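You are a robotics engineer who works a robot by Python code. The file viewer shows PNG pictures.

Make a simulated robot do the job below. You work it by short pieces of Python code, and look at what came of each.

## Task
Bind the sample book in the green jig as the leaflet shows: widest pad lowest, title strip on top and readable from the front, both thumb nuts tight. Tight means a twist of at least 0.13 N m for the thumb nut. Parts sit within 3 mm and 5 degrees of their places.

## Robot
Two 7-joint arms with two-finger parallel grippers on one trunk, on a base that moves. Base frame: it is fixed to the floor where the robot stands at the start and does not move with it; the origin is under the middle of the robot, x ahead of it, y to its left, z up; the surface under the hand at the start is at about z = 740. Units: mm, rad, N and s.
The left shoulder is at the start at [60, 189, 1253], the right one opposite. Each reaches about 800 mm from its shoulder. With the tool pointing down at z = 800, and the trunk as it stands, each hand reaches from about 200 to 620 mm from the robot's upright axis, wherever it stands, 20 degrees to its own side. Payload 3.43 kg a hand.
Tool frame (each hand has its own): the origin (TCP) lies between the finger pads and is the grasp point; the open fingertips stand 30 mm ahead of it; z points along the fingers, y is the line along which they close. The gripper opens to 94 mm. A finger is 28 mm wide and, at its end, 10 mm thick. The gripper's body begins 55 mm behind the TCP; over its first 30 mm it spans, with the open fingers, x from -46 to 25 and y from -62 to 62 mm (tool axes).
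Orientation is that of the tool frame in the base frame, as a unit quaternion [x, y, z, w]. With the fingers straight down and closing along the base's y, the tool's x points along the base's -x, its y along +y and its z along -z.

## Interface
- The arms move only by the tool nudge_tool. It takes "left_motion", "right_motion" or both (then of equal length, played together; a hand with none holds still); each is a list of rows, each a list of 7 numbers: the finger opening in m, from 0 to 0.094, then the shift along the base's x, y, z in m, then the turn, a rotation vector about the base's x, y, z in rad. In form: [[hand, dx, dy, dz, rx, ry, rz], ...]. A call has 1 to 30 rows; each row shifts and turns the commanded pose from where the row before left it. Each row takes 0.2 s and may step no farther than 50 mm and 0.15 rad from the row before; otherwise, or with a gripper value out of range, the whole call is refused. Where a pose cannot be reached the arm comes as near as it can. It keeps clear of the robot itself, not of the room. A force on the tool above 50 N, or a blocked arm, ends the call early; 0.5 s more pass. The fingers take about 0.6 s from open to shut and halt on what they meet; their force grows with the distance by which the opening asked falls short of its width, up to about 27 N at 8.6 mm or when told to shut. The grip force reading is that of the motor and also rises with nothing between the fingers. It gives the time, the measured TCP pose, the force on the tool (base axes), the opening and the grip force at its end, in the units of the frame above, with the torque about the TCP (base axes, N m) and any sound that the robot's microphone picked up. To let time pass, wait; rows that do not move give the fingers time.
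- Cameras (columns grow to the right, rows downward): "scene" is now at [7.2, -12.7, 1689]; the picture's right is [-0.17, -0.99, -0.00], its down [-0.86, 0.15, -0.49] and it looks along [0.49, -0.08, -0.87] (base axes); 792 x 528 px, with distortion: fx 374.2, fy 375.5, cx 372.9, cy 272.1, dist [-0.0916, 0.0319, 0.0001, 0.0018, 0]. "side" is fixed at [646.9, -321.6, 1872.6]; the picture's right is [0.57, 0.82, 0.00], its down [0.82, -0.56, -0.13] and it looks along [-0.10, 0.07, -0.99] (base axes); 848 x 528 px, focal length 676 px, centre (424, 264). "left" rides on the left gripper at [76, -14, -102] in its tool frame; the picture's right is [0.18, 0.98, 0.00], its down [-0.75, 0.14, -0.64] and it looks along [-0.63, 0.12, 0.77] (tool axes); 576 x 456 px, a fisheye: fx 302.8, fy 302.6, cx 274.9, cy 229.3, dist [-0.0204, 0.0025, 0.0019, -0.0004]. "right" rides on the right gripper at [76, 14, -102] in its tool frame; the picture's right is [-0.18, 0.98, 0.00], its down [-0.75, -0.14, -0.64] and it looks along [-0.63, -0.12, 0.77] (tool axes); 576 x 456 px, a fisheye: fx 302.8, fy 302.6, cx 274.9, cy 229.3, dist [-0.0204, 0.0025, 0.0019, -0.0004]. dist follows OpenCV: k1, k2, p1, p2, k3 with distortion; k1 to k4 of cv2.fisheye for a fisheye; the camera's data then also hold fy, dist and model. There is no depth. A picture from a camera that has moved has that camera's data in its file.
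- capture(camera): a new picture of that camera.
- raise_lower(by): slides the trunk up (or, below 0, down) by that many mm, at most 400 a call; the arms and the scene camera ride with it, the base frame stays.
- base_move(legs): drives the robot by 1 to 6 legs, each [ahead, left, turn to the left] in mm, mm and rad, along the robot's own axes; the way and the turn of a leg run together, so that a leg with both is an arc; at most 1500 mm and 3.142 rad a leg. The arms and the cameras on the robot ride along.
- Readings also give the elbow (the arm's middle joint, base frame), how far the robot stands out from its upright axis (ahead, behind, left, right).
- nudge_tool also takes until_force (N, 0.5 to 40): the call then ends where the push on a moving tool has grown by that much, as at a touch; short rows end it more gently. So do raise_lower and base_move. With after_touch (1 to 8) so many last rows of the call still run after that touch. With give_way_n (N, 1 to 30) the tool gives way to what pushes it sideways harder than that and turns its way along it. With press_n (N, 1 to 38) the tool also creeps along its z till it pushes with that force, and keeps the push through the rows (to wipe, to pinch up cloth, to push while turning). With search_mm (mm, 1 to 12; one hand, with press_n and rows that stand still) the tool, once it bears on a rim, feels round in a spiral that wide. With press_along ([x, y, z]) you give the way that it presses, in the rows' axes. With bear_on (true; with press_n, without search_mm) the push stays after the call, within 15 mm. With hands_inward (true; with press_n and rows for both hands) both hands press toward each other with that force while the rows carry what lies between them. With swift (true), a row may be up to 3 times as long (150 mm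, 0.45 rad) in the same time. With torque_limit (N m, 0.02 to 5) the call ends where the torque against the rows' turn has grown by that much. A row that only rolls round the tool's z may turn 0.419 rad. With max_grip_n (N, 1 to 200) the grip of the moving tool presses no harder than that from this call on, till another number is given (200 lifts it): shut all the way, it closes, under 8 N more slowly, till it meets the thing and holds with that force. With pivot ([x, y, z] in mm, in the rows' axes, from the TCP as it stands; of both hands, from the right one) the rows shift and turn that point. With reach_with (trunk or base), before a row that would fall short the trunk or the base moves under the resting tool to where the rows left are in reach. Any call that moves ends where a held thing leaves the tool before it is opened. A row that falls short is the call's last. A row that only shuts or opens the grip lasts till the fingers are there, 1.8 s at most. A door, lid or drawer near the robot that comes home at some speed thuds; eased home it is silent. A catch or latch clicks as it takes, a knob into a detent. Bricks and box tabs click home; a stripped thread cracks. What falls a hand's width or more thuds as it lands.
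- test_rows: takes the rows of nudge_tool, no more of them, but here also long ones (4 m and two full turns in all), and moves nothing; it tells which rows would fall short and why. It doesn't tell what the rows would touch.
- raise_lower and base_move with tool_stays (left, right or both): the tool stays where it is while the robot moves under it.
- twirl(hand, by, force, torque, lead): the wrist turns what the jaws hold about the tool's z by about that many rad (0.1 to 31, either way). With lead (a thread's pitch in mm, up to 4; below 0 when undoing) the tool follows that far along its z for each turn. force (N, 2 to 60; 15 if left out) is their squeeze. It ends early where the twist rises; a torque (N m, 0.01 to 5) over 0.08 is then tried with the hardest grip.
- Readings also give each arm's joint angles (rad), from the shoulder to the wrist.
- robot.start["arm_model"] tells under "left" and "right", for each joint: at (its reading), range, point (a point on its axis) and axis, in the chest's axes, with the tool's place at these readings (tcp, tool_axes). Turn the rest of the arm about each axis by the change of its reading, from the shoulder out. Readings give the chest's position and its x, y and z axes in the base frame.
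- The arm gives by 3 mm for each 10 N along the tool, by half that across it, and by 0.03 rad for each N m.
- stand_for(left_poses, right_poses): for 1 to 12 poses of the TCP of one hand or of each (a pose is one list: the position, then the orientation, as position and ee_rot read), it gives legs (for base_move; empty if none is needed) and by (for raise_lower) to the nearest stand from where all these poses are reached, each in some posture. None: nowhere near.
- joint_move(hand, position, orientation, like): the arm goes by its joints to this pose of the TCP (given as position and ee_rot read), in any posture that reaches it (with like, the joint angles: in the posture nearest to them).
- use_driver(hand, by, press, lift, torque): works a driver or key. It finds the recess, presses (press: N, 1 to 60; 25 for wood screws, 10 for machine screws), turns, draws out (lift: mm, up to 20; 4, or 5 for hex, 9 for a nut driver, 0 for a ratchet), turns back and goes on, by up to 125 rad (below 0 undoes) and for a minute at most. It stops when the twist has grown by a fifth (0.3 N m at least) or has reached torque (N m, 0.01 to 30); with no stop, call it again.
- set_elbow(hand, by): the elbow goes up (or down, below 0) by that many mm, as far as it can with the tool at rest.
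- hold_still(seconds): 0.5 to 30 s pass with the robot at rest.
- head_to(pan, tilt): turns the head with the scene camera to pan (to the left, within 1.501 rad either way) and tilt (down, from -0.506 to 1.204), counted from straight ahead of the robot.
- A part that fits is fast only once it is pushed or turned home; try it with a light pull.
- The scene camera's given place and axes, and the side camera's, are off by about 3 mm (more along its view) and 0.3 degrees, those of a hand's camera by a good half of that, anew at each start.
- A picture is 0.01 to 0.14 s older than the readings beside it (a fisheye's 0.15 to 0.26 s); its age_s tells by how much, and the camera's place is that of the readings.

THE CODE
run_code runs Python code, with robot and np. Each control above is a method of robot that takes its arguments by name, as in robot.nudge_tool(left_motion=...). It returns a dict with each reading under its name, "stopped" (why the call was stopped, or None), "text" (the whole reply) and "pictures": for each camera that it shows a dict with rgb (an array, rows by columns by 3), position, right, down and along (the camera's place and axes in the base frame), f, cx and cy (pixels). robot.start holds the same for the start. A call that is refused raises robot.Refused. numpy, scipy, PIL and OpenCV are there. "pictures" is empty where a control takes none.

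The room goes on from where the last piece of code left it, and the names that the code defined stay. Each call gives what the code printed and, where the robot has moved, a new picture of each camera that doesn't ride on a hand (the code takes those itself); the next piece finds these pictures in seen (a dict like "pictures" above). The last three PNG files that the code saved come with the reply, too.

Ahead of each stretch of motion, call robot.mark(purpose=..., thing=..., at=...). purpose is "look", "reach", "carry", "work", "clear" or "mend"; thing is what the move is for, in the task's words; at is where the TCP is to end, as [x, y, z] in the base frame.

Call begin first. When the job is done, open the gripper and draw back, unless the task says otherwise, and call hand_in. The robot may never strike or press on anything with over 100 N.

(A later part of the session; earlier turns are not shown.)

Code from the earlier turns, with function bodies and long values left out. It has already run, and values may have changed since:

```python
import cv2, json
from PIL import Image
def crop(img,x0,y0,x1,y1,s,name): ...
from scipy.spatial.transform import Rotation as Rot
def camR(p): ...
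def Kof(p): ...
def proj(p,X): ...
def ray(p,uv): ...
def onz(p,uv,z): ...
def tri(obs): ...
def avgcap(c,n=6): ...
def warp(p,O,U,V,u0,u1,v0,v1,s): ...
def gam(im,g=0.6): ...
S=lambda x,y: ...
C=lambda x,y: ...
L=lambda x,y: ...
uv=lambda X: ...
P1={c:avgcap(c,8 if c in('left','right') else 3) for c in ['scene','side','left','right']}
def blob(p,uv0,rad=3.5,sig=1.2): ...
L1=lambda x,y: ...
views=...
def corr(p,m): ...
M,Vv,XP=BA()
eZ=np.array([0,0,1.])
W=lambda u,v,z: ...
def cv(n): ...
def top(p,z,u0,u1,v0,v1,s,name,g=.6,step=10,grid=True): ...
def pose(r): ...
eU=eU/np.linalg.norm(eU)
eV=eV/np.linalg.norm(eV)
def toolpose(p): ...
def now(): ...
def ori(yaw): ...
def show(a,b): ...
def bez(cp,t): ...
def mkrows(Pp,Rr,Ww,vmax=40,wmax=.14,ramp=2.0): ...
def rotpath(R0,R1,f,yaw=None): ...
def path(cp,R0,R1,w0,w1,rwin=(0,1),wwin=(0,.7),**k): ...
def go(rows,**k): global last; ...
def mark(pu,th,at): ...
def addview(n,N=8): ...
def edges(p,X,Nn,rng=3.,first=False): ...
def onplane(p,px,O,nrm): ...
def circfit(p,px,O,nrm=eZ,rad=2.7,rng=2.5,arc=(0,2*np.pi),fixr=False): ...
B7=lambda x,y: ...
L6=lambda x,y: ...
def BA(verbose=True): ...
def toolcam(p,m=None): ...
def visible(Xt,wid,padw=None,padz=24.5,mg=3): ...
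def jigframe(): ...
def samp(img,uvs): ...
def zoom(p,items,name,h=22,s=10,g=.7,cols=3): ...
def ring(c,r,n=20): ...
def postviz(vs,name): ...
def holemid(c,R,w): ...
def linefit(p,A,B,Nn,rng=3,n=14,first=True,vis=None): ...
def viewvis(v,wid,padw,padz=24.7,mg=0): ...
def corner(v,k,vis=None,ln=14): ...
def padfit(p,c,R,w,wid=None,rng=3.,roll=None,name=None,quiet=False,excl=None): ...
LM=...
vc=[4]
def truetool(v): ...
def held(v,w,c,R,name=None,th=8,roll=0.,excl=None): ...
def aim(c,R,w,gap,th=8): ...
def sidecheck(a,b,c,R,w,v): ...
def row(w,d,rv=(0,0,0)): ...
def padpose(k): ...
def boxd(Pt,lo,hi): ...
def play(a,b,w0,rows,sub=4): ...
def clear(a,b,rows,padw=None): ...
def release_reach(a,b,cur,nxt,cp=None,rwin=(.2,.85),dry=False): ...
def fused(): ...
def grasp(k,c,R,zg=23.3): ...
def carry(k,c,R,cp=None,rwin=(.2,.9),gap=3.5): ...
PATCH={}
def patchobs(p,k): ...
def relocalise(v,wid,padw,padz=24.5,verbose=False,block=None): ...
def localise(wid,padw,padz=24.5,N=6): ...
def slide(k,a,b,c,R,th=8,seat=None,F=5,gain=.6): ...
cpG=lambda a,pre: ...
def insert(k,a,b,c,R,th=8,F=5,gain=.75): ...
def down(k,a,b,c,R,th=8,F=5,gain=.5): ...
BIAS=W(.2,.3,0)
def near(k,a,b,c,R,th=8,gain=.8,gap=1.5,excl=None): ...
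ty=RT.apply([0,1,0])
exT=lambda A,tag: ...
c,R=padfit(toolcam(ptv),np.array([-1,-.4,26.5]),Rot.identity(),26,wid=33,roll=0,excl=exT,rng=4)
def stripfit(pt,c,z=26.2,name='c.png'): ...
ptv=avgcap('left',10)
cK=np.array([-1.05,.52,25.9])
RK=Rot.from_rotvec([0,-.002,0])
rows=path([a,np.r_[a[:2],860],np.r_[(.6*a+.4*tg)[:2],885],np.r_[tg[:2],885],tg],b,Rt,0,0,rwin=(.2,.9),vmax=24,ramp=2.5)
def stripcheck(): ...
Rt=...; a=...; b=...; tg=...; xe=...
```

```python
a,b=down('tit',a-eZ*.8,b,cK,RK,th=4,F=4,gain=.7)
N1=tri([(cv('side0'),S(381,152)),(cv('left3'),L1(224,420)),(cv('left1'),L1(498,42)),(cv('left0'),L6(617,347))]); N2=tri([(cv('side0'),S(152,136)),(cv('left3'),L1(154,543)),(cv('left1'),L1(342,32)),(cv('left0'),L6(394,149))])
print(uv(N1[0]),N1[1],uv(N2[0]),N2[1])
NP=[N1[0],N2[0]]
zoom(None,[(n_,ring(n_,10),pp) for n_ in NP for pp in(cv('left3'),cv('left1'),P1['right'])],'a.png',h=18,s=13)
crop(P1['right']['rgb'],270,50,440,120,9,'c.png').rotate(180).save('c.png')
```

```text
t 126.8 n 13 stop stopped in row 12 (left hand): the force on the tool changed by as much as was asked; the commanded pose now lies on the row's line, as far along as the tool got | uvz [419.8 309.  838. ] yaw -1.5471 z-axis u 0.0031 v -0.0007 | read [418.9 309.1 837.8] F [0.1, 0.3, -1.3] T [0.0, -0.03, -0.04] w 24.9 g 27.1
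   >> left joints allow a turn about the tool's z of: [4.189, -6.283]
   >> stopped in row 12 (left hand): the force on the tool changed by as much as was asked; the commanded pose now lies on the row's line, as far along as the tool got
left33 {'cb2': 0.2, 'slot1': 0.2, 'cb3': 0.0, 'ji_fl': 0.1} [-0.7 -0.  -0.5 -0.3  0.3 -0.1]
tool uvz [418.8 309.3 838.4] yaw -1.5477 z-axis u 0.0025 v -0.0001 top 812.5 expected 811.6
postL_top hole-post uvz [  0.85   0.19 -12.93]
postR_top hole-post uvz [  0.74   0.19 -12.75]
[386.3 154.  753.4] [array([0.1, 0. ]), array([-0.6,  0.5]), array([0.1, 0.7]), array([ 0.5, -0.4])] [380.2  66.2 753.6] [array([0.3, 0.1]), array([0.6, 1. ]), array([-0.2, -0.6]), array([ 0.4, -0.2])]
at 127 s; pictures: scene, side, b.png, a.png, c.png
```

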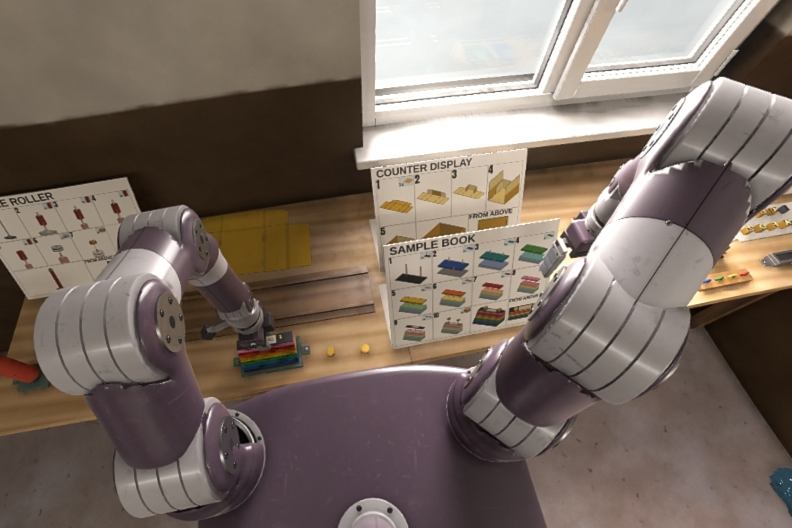

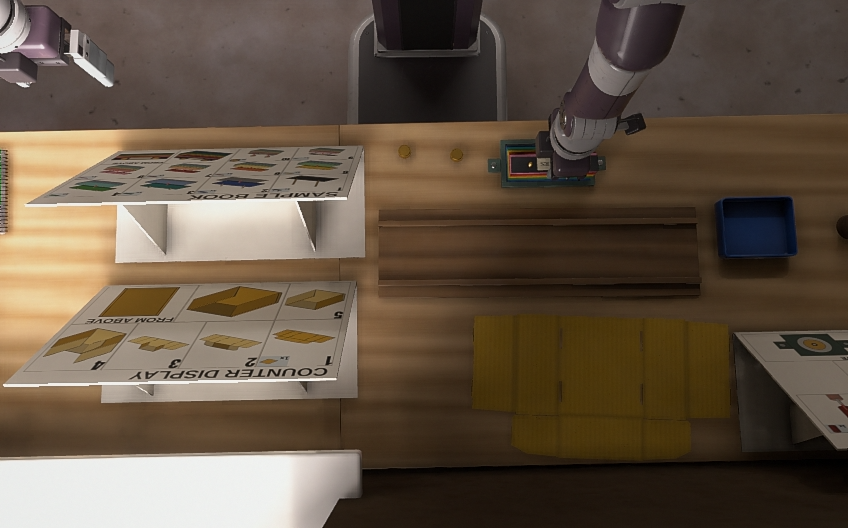

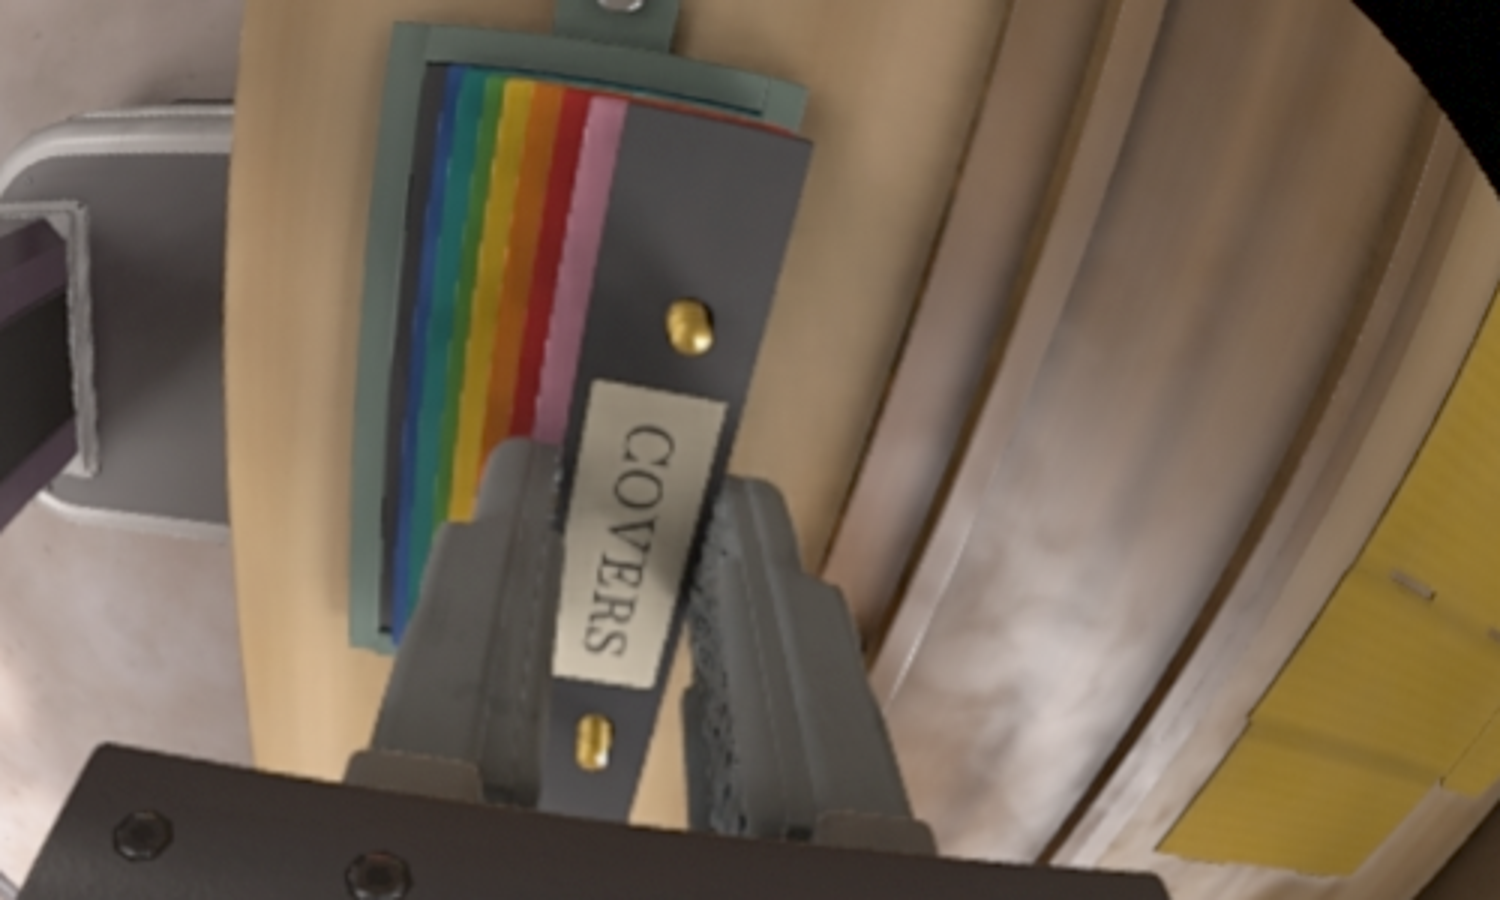

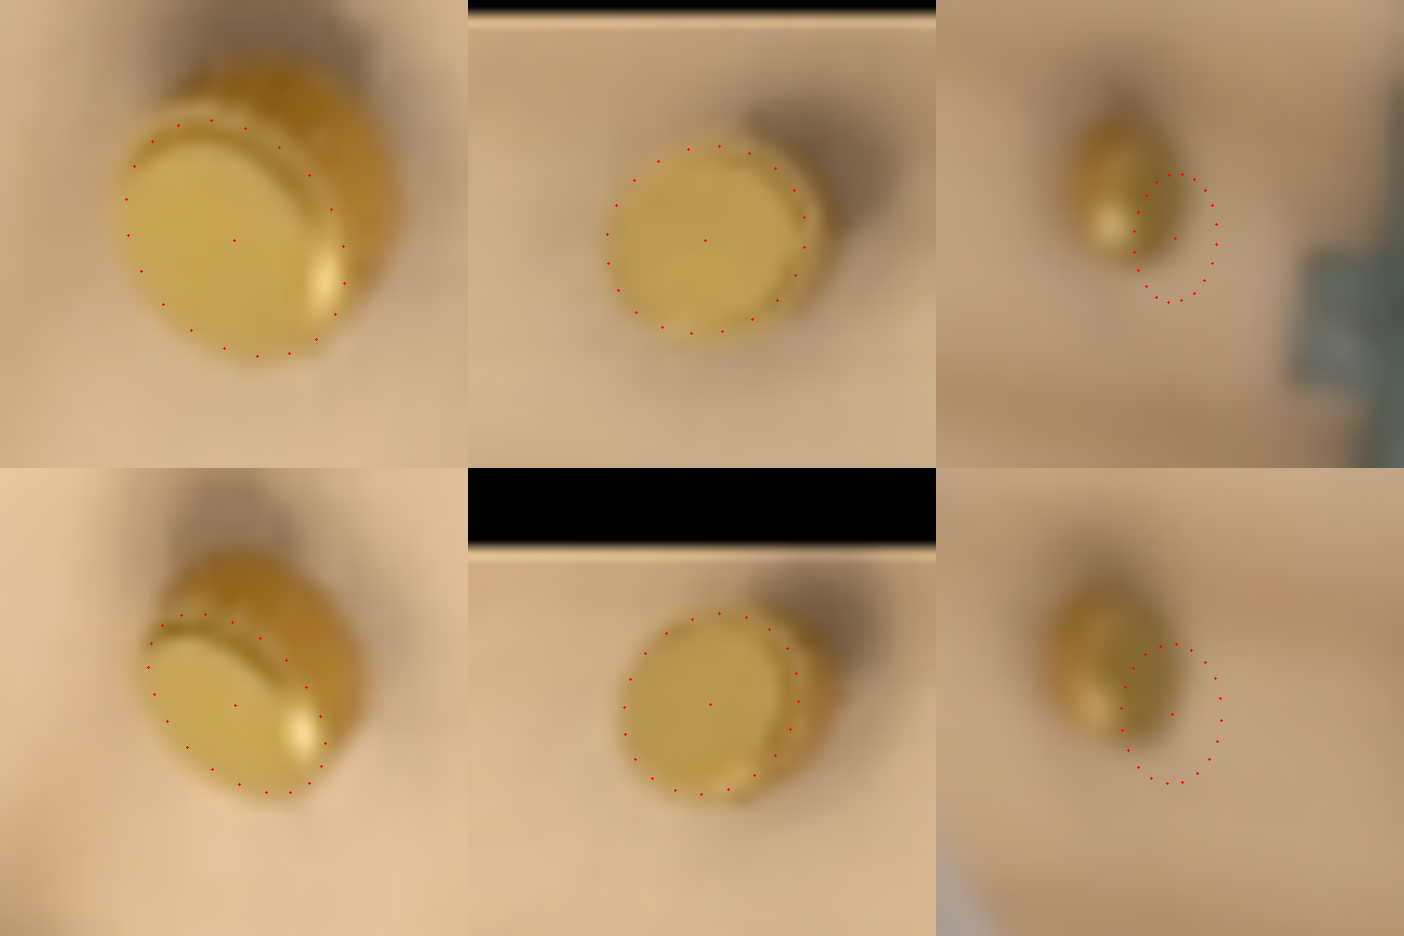

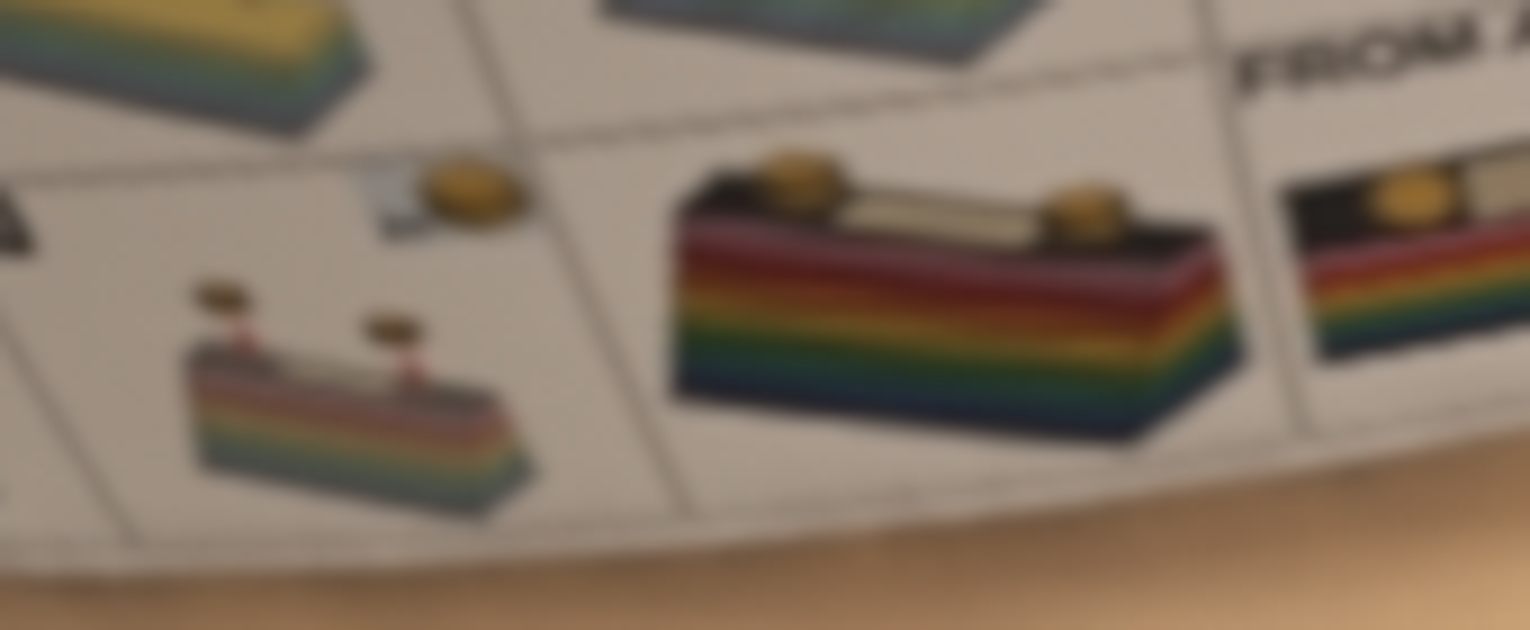

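```python
J,RJ=jigframe()
pre=NP[0]+eZ*42
rows=path([a,np.r_[a[:2],890],W(400,200,880),pre+eZ*85,pre],b,RJ,32,32,vmax=32)
print(clear(a,b,rows),robot.test_rows(left_motion=rows)['text'])
print([ (round(x@eV),round(x[2]-30)) for x,_,_ in play(a,b,0,rows,1)])
mark('clear','title strip',a+eZ*30); go([row(32,[0,0,0])])
vTop=localise(32,None); print(show(*truetool(vTop)))
mark('reach','first thumb nut',NP[0]+eZ*22); go(rows)
pn=avgcap('left',8); pt=toolcam(pn); a,b=fused(); cn=b.inv().apply(NP[0]-a); print(cn)
def ringt(c,r,n=24):
    an=np.linspace(0,2*np.pi,n,endpoint=False); return np.vstack([c,c+r*np.stack([np.cos(an),np.sin(an),0*an],1)])
zoom(pt,[(cn,np.vstack([ringt(cn,11),ringt(cn+[0,0,10.5],11)]))],'a.png',h=40,s=12,cols=1)
Image.fromarray(gam(pn['rgb'],.7)).resize((1152,912),Image.BICUBIC).save('b.png')
```

```text
clearance hand-posts 16.6  leaflet 110.0  load-posts 999.0
16.64214304609305 every row is in reach
[(308, 815), (296, 832), (271, 843), (243, 846), (216, 844), (189, 836), (168, 819), (157, 793), (154, 772), (154, 765)]
t 127.4 n 1 stop None | uvz [419.3 308.5 837.8] yaw -1.5471 z-axis u 0.0016 v -0.0003 | read [418.1 308.1 836.9] F [0.0, -0.1, 1.4] T [0.02, -0.01, 0.03] w 32.0 g 0.1
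   >> left joints allow a turn about the tool's z of: [4.189, -6.283]
left34 {'jo_bl': 0.2, 'tab_b': 0.1, 'cb2': 0.1, 'slot1': 0.2, 'cb3': 0.0, 'ji_fl': 0.0} [-1.  -0.2 -0.4 -0.2  0.4 -0.1]
uvz [418.  308.8 837.9] yaw -1.5483 z-axis u 0.0010 v 0.0002
t 129.7 n 10 stop None | uvz [386.1 154.9 794.2] yaw -1.5493 z-axis u -0.0023 v 0.0008 | read [385.7 154.3 793. ] F [0.6, 0.3, 0.7] T [0.02, 0.03, 0.0] w 32.0 g 0.1
   >> left joints allow a turn about the tool's z of: [4.712, -6.283]
[-0.60635258  0.49730014 40.2405736 ]
at 130 s; pictures: scene, side, a.png, b.png
```

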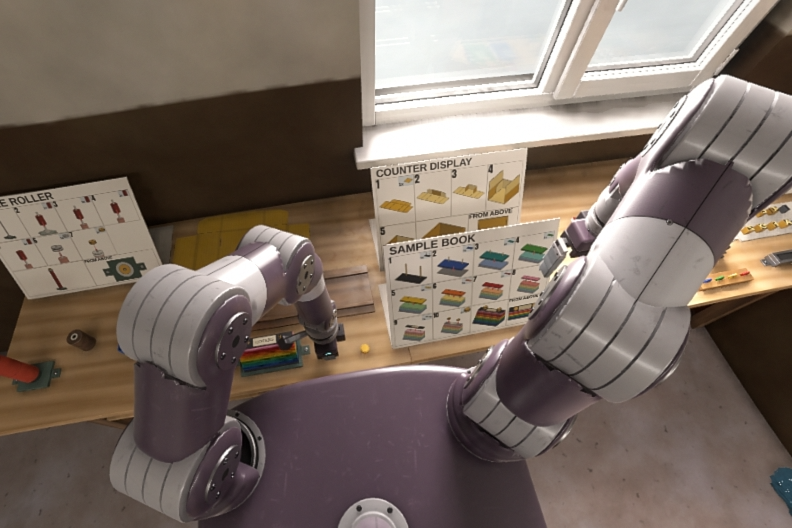

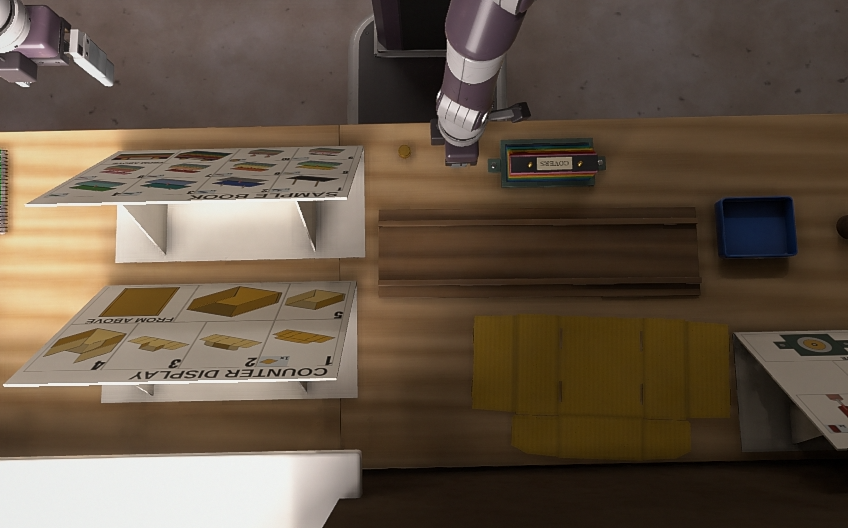

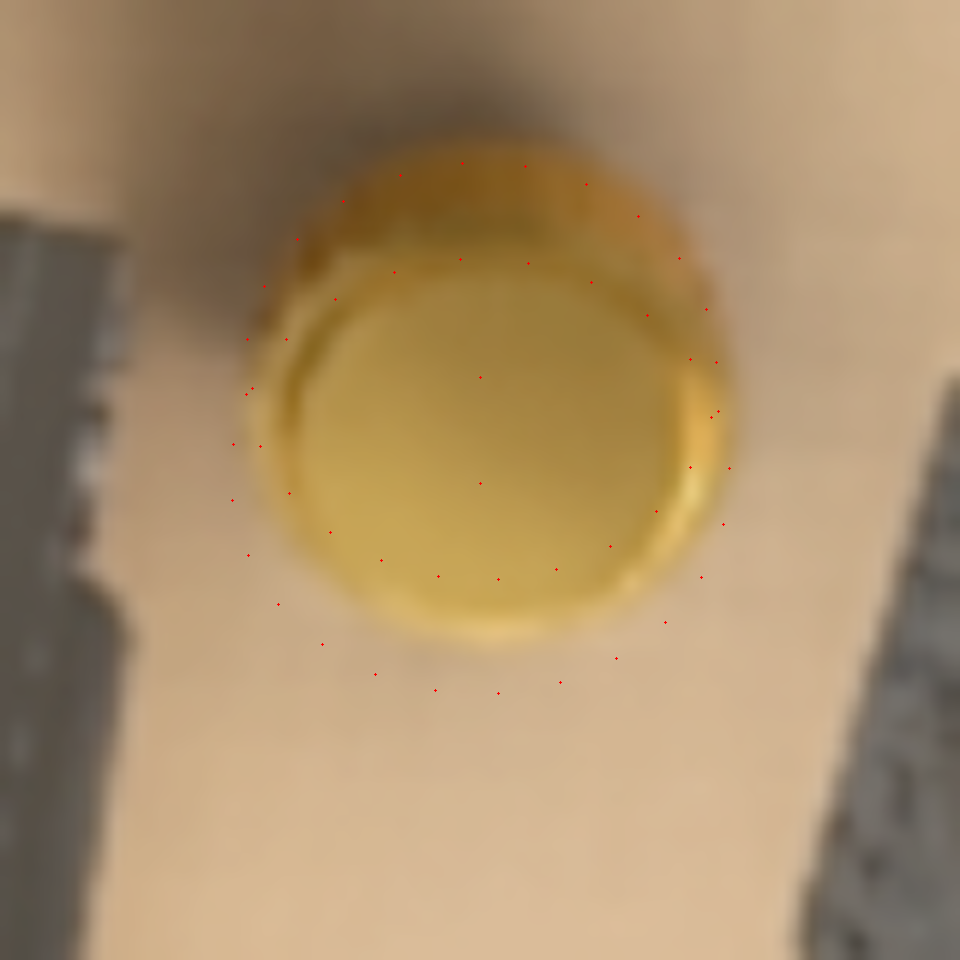

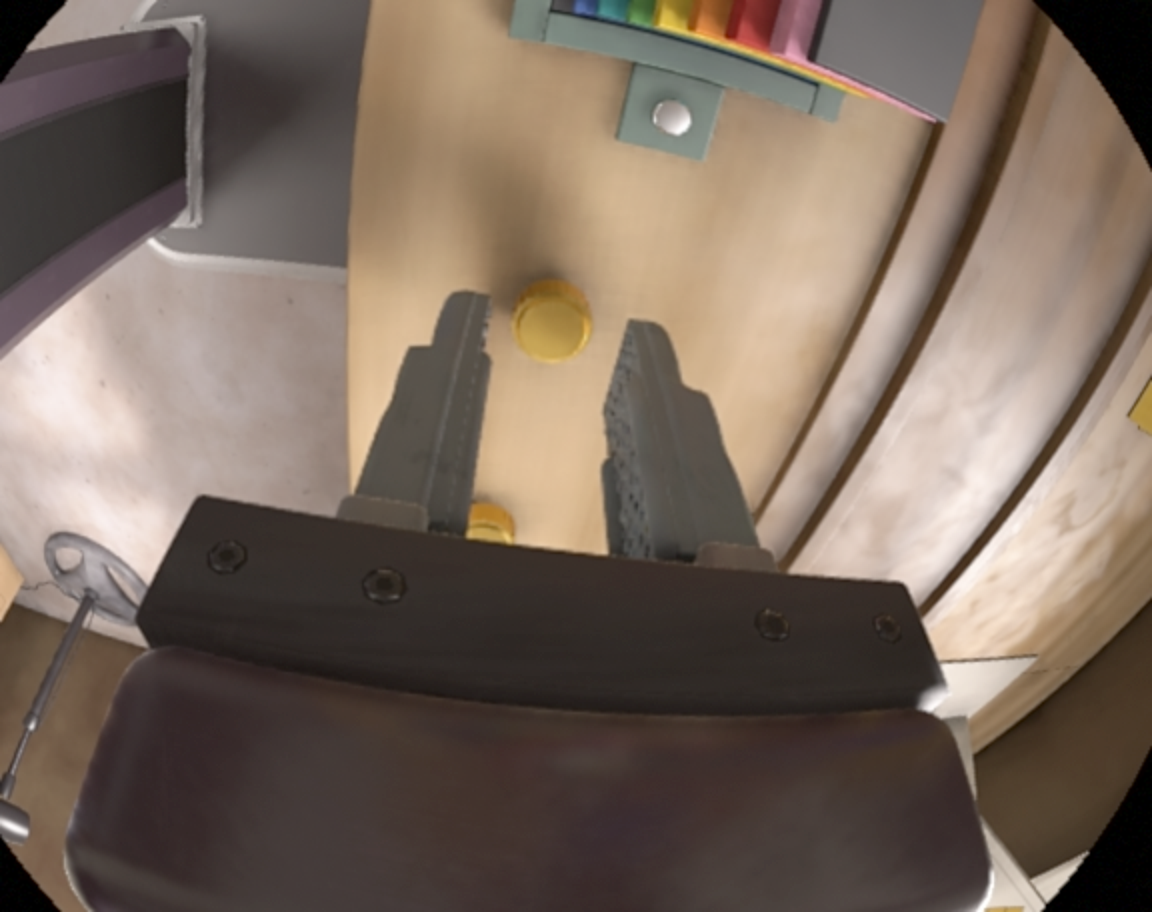

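```python
vc[0]+=1; vn1=f'left{vc[0]}'; views[vn1]=('left',pn); Vv[vn1]=np.zeros(6)
PJ=dict(PATCH); p3=cv('left3')
PN={'jo_fr':(onz(p3,L1(252,225),752.5),6,'left3'),'ji_fr':(onz(p3,L1(275,221),752.5),4.5,'left3'),'jo_br':(onz(p3,L1(434,360),752.5),5,'left3'),'scrR':(tri([(p3,L1(333,316)),(cv('left1'),L1(617,87)),(cv('left2'),L1(1406,343)),(cv('side0'),S(543,199))])[0],8,'left3'),
    'tabRf':(onz(p3,L1(299,313),746),6,'left3'),'tabRb':(onz(p3,L1(347,351),746),6,'left3')}
print({k:uv(x[0]) for k,x in PN.items()})
PATCH.clear(); PATCH.update(PN); LM.clear(); relocalise(vn1,32,None,verbose=True); PATCH.clear(); PATCH.update(PJ)
a,b=truetool(vn1); print(show(a,b))
q,cc,rad,sd=circfit(cv(vn1),proj(pt,cn)+[.7,-3.5],NP[0],rad=8.6,rng=2); print(uv(cc),rad,sd)
o3=circfit(p3,proj(p3,NP[0]),NP[0],rad=8.6,rng=1.5); print(uv(o3[1]),o3[2:])
X,e=tri([(cv(vn1),q),(p3,o3[0]),(cv('side0'),S(381,152)),(cv('left1'),L1(498,42)),(cv('left0'),L6(617,347))]); print(uv(X),e, b.inv().apply(X-a))
cn=b.inv().apply(X-a)
zoom(pt,[(cn,np.vstack([ringt(cn,8.6),ringt(cn+[0,0,2],11),ringt(cn+[0,0,10],11)]))],'a.png',h=40,s=12,cols=1)
```

```text
{'jo_fr': array([360.9, 230. , 752.5]), 'ji_fr': array([367.7, 236.2, 752.5]), 'jo_br': array([441.5, 230.2, 752.5]), 'scrR': array([403.3, 217.2, 747.7]), 'tabRf': array([391.3, 209.2, 746. ]), 'tabRb': array([414.1, 208.4, 746. ])}
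jo_br [0.14 0.29] 0.39
scrR [-0.   -0.27] 0.86
tabRf [ 0.08 -0.15] 0.31
tabRb [-0.44 -0.15] 0.26
left35 {'jo_br': 0.4, 'tabRf': 0.3, 'tabRb': 0.9} [ 0.6 -1.   1.8 -0.1  0.6 -1.5]
uvz [386.8 154.6 791.7] yaw -1.5548 z-axis u 0.0003 v 0.0016
[387.3 156.8 753.4] 8.421357511312259 0.16974912726421873
[386.3 151.9 753.4] (np.float64(9.472669378677505), np.float64(0.6433178515025149))
[386.5 154.4 754.3] [array([-2.3,  4.5]), array([ 0.6, -1.2]), array([ 0.3, -0. ]), array([0.2, 0.9]), array([0.3, 0. ])] [-0.20262338 -0.22990438 37.46743375]
at 130 s; pictures: a.png
```

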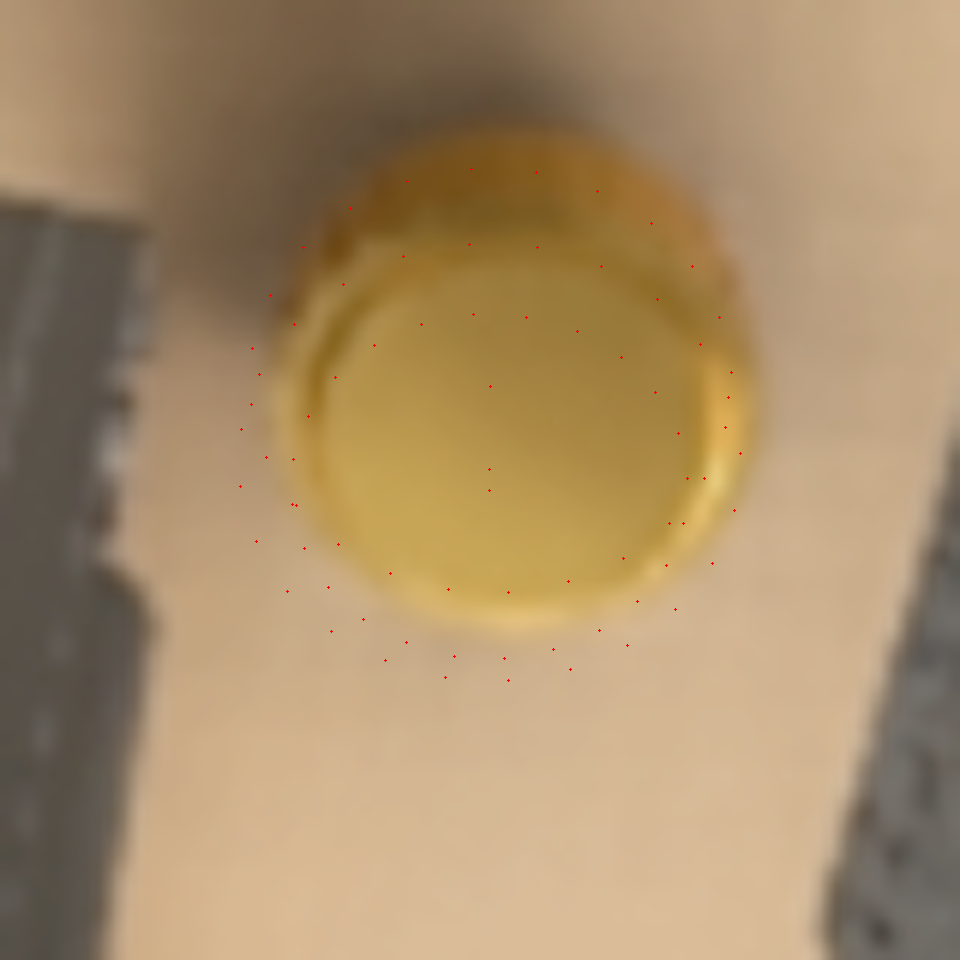

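```python
r=go([row(32,W(.3,.7,-4.5)),row(32,W(.3,.7,-4.9)),row(32,-5*eZ),row(32,-2.6*eZ)]+[row(32,-1.1*eZ)]*10,until_force=2.5)
pn=avgcap('left',10); pt=toolcam(pn)
def nutviz(pt,zs,name='a.png'):
    T=[]
    for z in zs:
        im=gam(warp(pt,[0,0,z],[0,1,0],[-1,0,0],-20,20,-20,20,16),.8).copy()
        for x in range(-20,21,2):
            for y in range(-20,21,2): cv2.circle(im,((y+20)*16,(20-x)*16),2 if x%10==0 and y%10==0 else 1,(255,0,0) if x==0 or y==0 else (255,255,255),-1)
        T.append(im)
    Image.fromarray(np.hstack(T)).save(name)
nutviz(pt,[20,30])
crop(gam(pn['rgb'],.8),220,130,330,230,10,'b.png')
```

```text
t 132.7 n 14 stop stopped in row 13 (left hand): the force on the tool changed by as much as was asked; the commanded pose now lies on the row's line, as far along as the tool got | uvz [387.5 155.3 771.2] yaw -1.5464 z-axis u 0.0000 v -0.0009 | read [385.5 155.2 770.3] F [1.6, 1.6, 2.8] T [0.02, -0.09, 0.03] w 32.1 g 0.5
   >> left joints allow a turn about the tool's z of: [4.712, -6.283]
   >> stopped in row 13 (left hand): the force on the tool changed by as much as was asked; the commanded pose now lies on the row's line, as far along as the tool got
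at 133 s; pictures: scene, side, a.png, b.png
```

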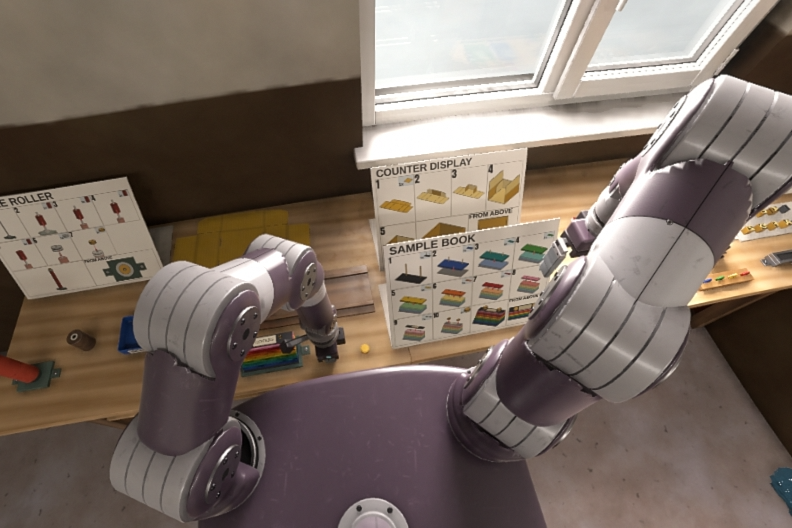

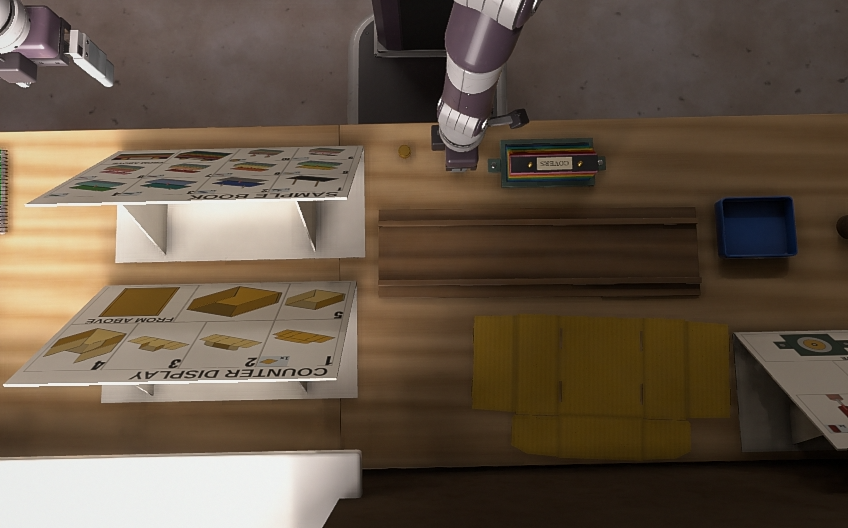

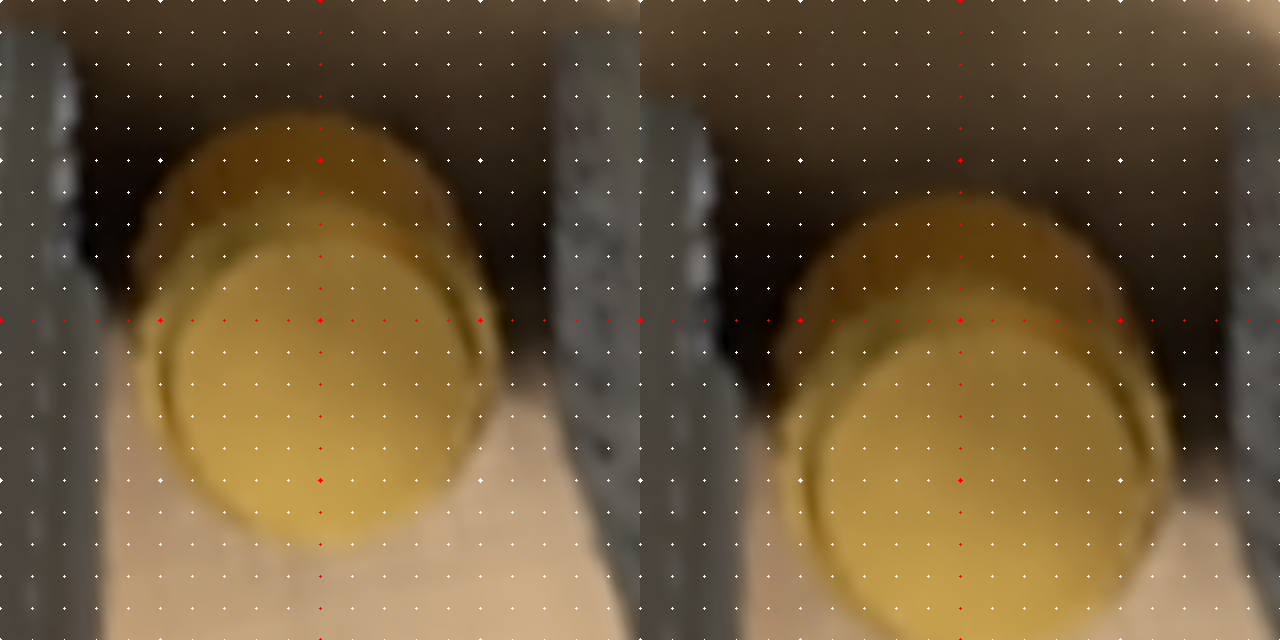

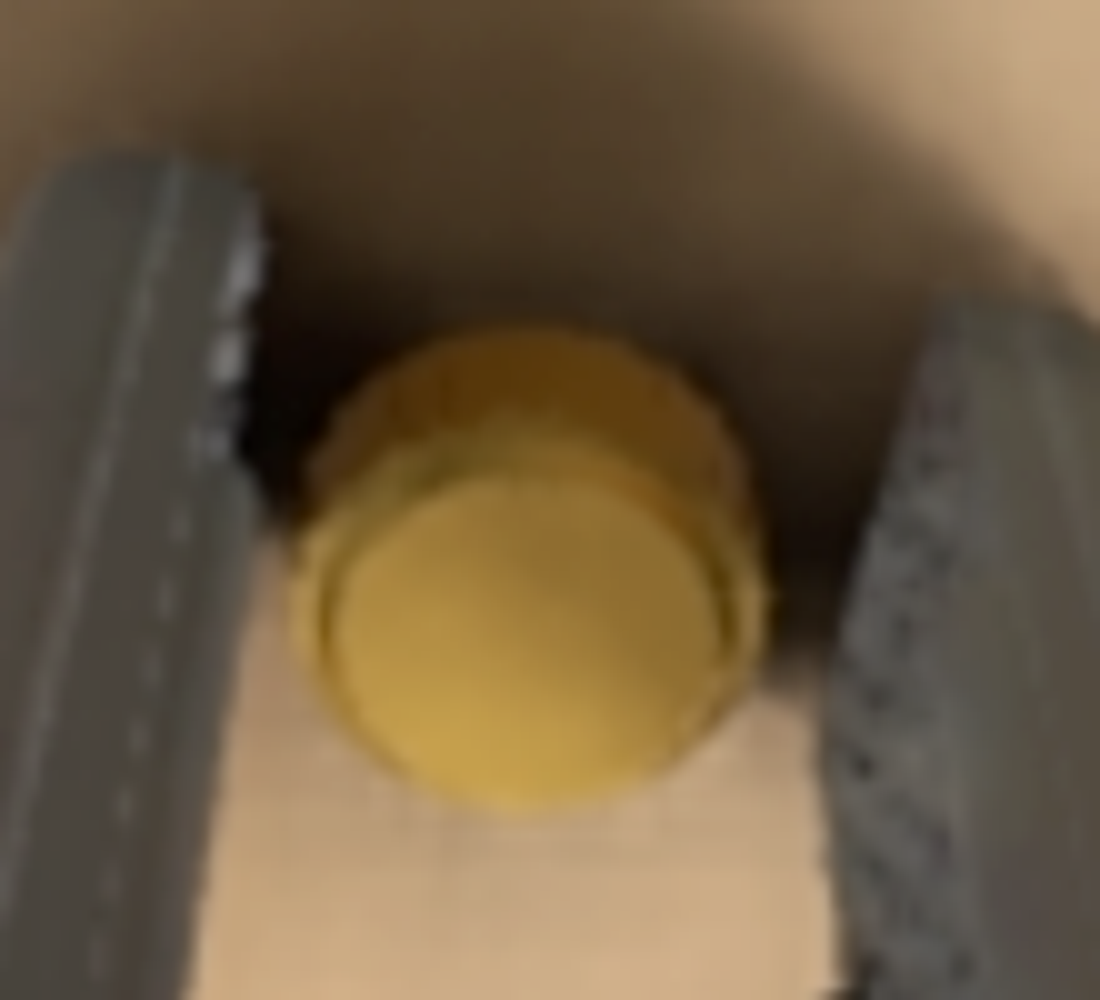

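```python
def nutfit(pt,c0,rad=9.2):
    q,cc,rad,sd=circfit(pt,proj(pt,np.array(c0,float)),np.array([0,0,c0[2]]),rad=rad,rng=1.6); print('nut top',cc.round(2),round(rad,2),round(sd,2)); return cc
c0=nutfit(pt,[-2.6,-.1,17.8]); z0=fused()[0][2]; pn0=pn
r=go([row(32,W(-.25,-.7,1.7)),row(32,W(-.25,-.8,1.5))])
pn=avgcap('left',8); pt=toolcam(pn); dz=fused()[0][2]-z0; print(dz)
c1=nutfit(pt,[-.8,.4,17.8+2.6])
if abs(c1[0]+.7)<1.0:
    r=go([row(0,[0,0,0])])
    pn=avgcap('left',10); pt=toolcam(pn); c1=nutfit(pt,c1)
nutviz(pt,[20.4,32.6])
```

```text
nut top [-3.03  0.2  17.8 ] 9.36 0.31
t 133.6 n 2 stop None | uvz [385.4 154.2 773.5] yaw -1.5484 z-axis u -0.0026 v -0.0010 | read [385.2 153.6 773.5] F [-0.1, -1.0, 0.0] T [0.03, -0.01, 0.02] w 31.9 g 0.1
   >> left joints allow a turn about the tool's z of: [4.712, -6.283]
2.780801324387653
nut top [-0.36  0.91 20.4 ] 9.35 0.36
t 134.1 n 1 stop None | uvz [385.8 154.5 773.7] yaw -1.5484 z-axis u -0.0035 v -0.0001 | read [385.7 153.9 773.6] F [0.3, -0.2, -0.6] T [0.02, -0.04, 0.01] w 19.9 g 27.4
   >> left joints allow a turn about the tool's z of: [4.712, -6.283]
nut top [ 0.05  0.43 20.4 ] 8.87 0.25
at 134 s; pictures: scene, side, a.png
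```

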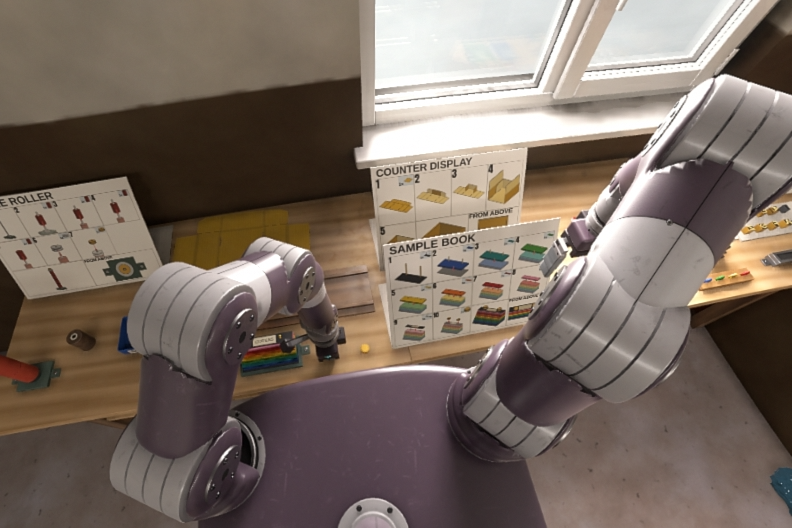

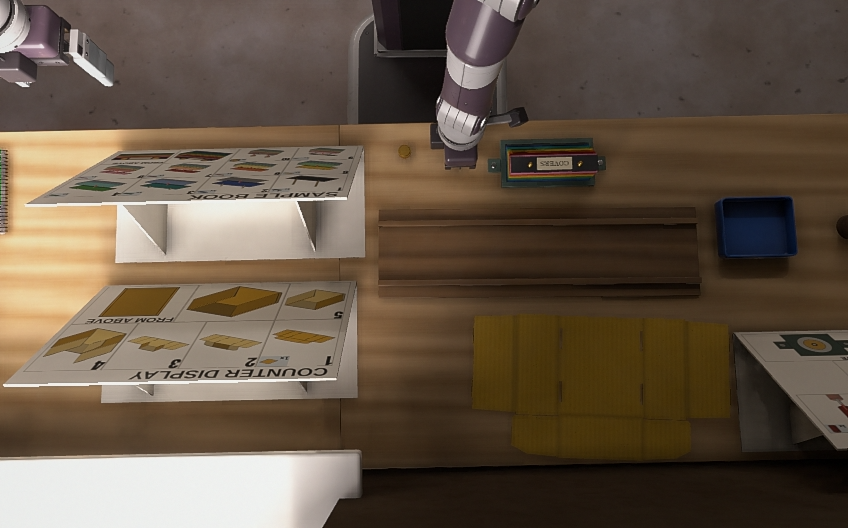

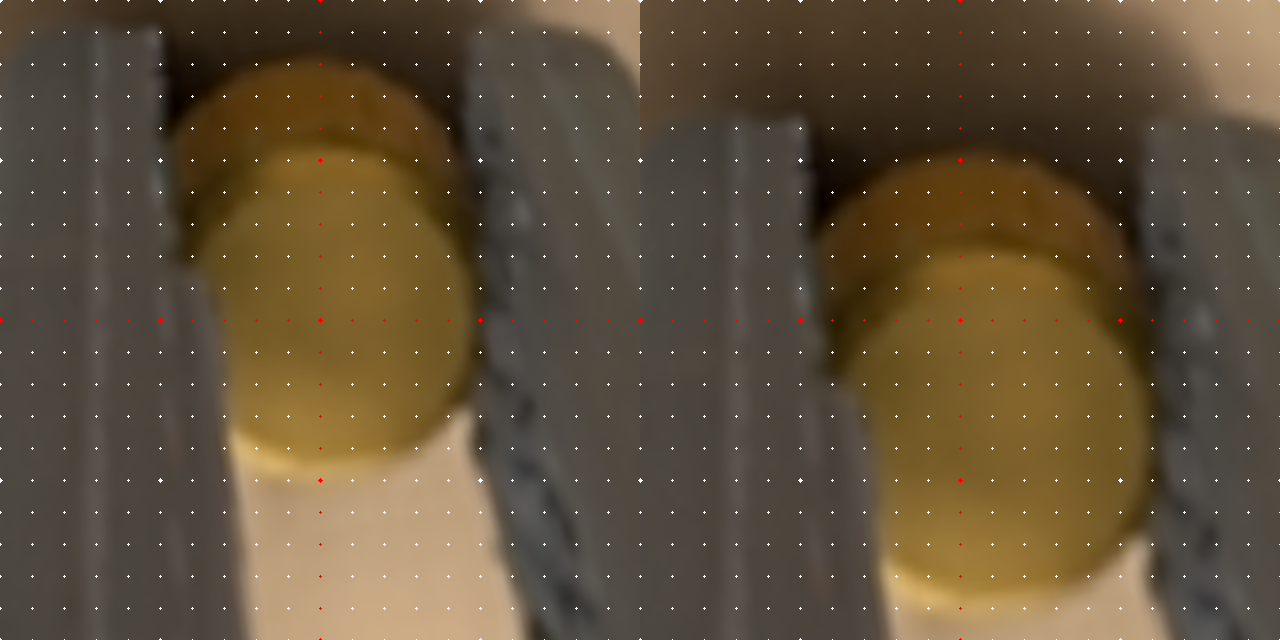

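```python
pT=cv(vTop); ZS=811.9
def postpts(X): return np.vstack([ring(np.r_[X[:2],ZS],2.5,14),ring(np.r_[X[:2],819.8],2.5,14)])
zoom(pT,[(np.r_[XP[k][:2],816],postpts(XP[k])) for k in('postL_top','postR_top')],'c.png',h=20,s=14,cols=2)
cN=np.array([-.1,.45,32.6])
a,b=fused(); tg=XP['postR_top']+BIAS+eZ*17-RJ.apply(cN)
rows=path([a,np.r_[a[:2],860],np.r_[(.75*a+.25*tg)[:2],880],np.r_[tg[:2],885],tg],b,RJ,0,0,vmax=26,ramp=2.5)
print(clear(a,b,rows),[ (round(x@eV),round(x[2]-33)) for x,_,_ in play(a,b,0,rows,1)])
mark('carry','first thumb nut',tg-eZ*20); r=go(rows)
J,RJ=jigframe(); jx,jy,_=RJ.as_matrix().T
for n_,x,y,h in[('lab1',28,8.5,3),('lab2',28,-12,3),('lab3',-28,8.5,3),('lab4',-28,-12,3),('tx1',17,-2,6),('tx2',2,-2,6),('tx3',-16,-2,6),('stL',70,-15,3.5)]:
    PATCH[n_]=(np.r_[(J+jx*x+jy*(y+.6))[:2],ZS],h,vTop)
v=localise(20,None,N=8); a,b=truetool(v); print(show(a,b)); print('nut-post',uv(a+b.apply(cN)-XP['postR_top']))
zoom(cv(v),[(np.r_[XP[k][:2],816],postpts(XP[k])) for k in('postL_top','postR_top')],'a.png',h=20,s=14,cols=2)
crop(gam(views[v][1]['rgb'],.7),66,0,566,300,3,'b.png')
```

```text
clearance hand-posts 18.1  leaflet 109.8  load-posts 999.0
18.100000000000136 [(154, 746), (155, 761), (158, 785), (168, 808), (184, 826), (205, 838), (229, 844), (251, 845), (266, 842), (268, 838)]
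t 136.4 n 10 stop None | uvz [423.  269.  871.5] yaw -1.5485 z-axis u -0.0030 v 0.0008 | read [423.2 267.8 871.2] F [-1.3, 0.2, -0.7] T [-0.03, 0.02, 0.03] w 19.9 g 26.9
   >> left joints allow a turn about the tool's z of: [4.363, -6.283]
left36 {'cb1': 0.3, 'cb2': 0.3, 'slot1': 0.9, 'cb3': 1.2, 'lab1': 0.2, 'lab2': 0.1} [-0.7 -0.9 -3.3  3.4  3.4 -2.7]
uvz [420.7 271.1 874.5] yaw -1.5624 z-axis u -0.0010 v -0.0077
nut-post [-0.6  2.6 20.6]
at 136 s; pictures: scene, side, c.png, a.png, b.png
```

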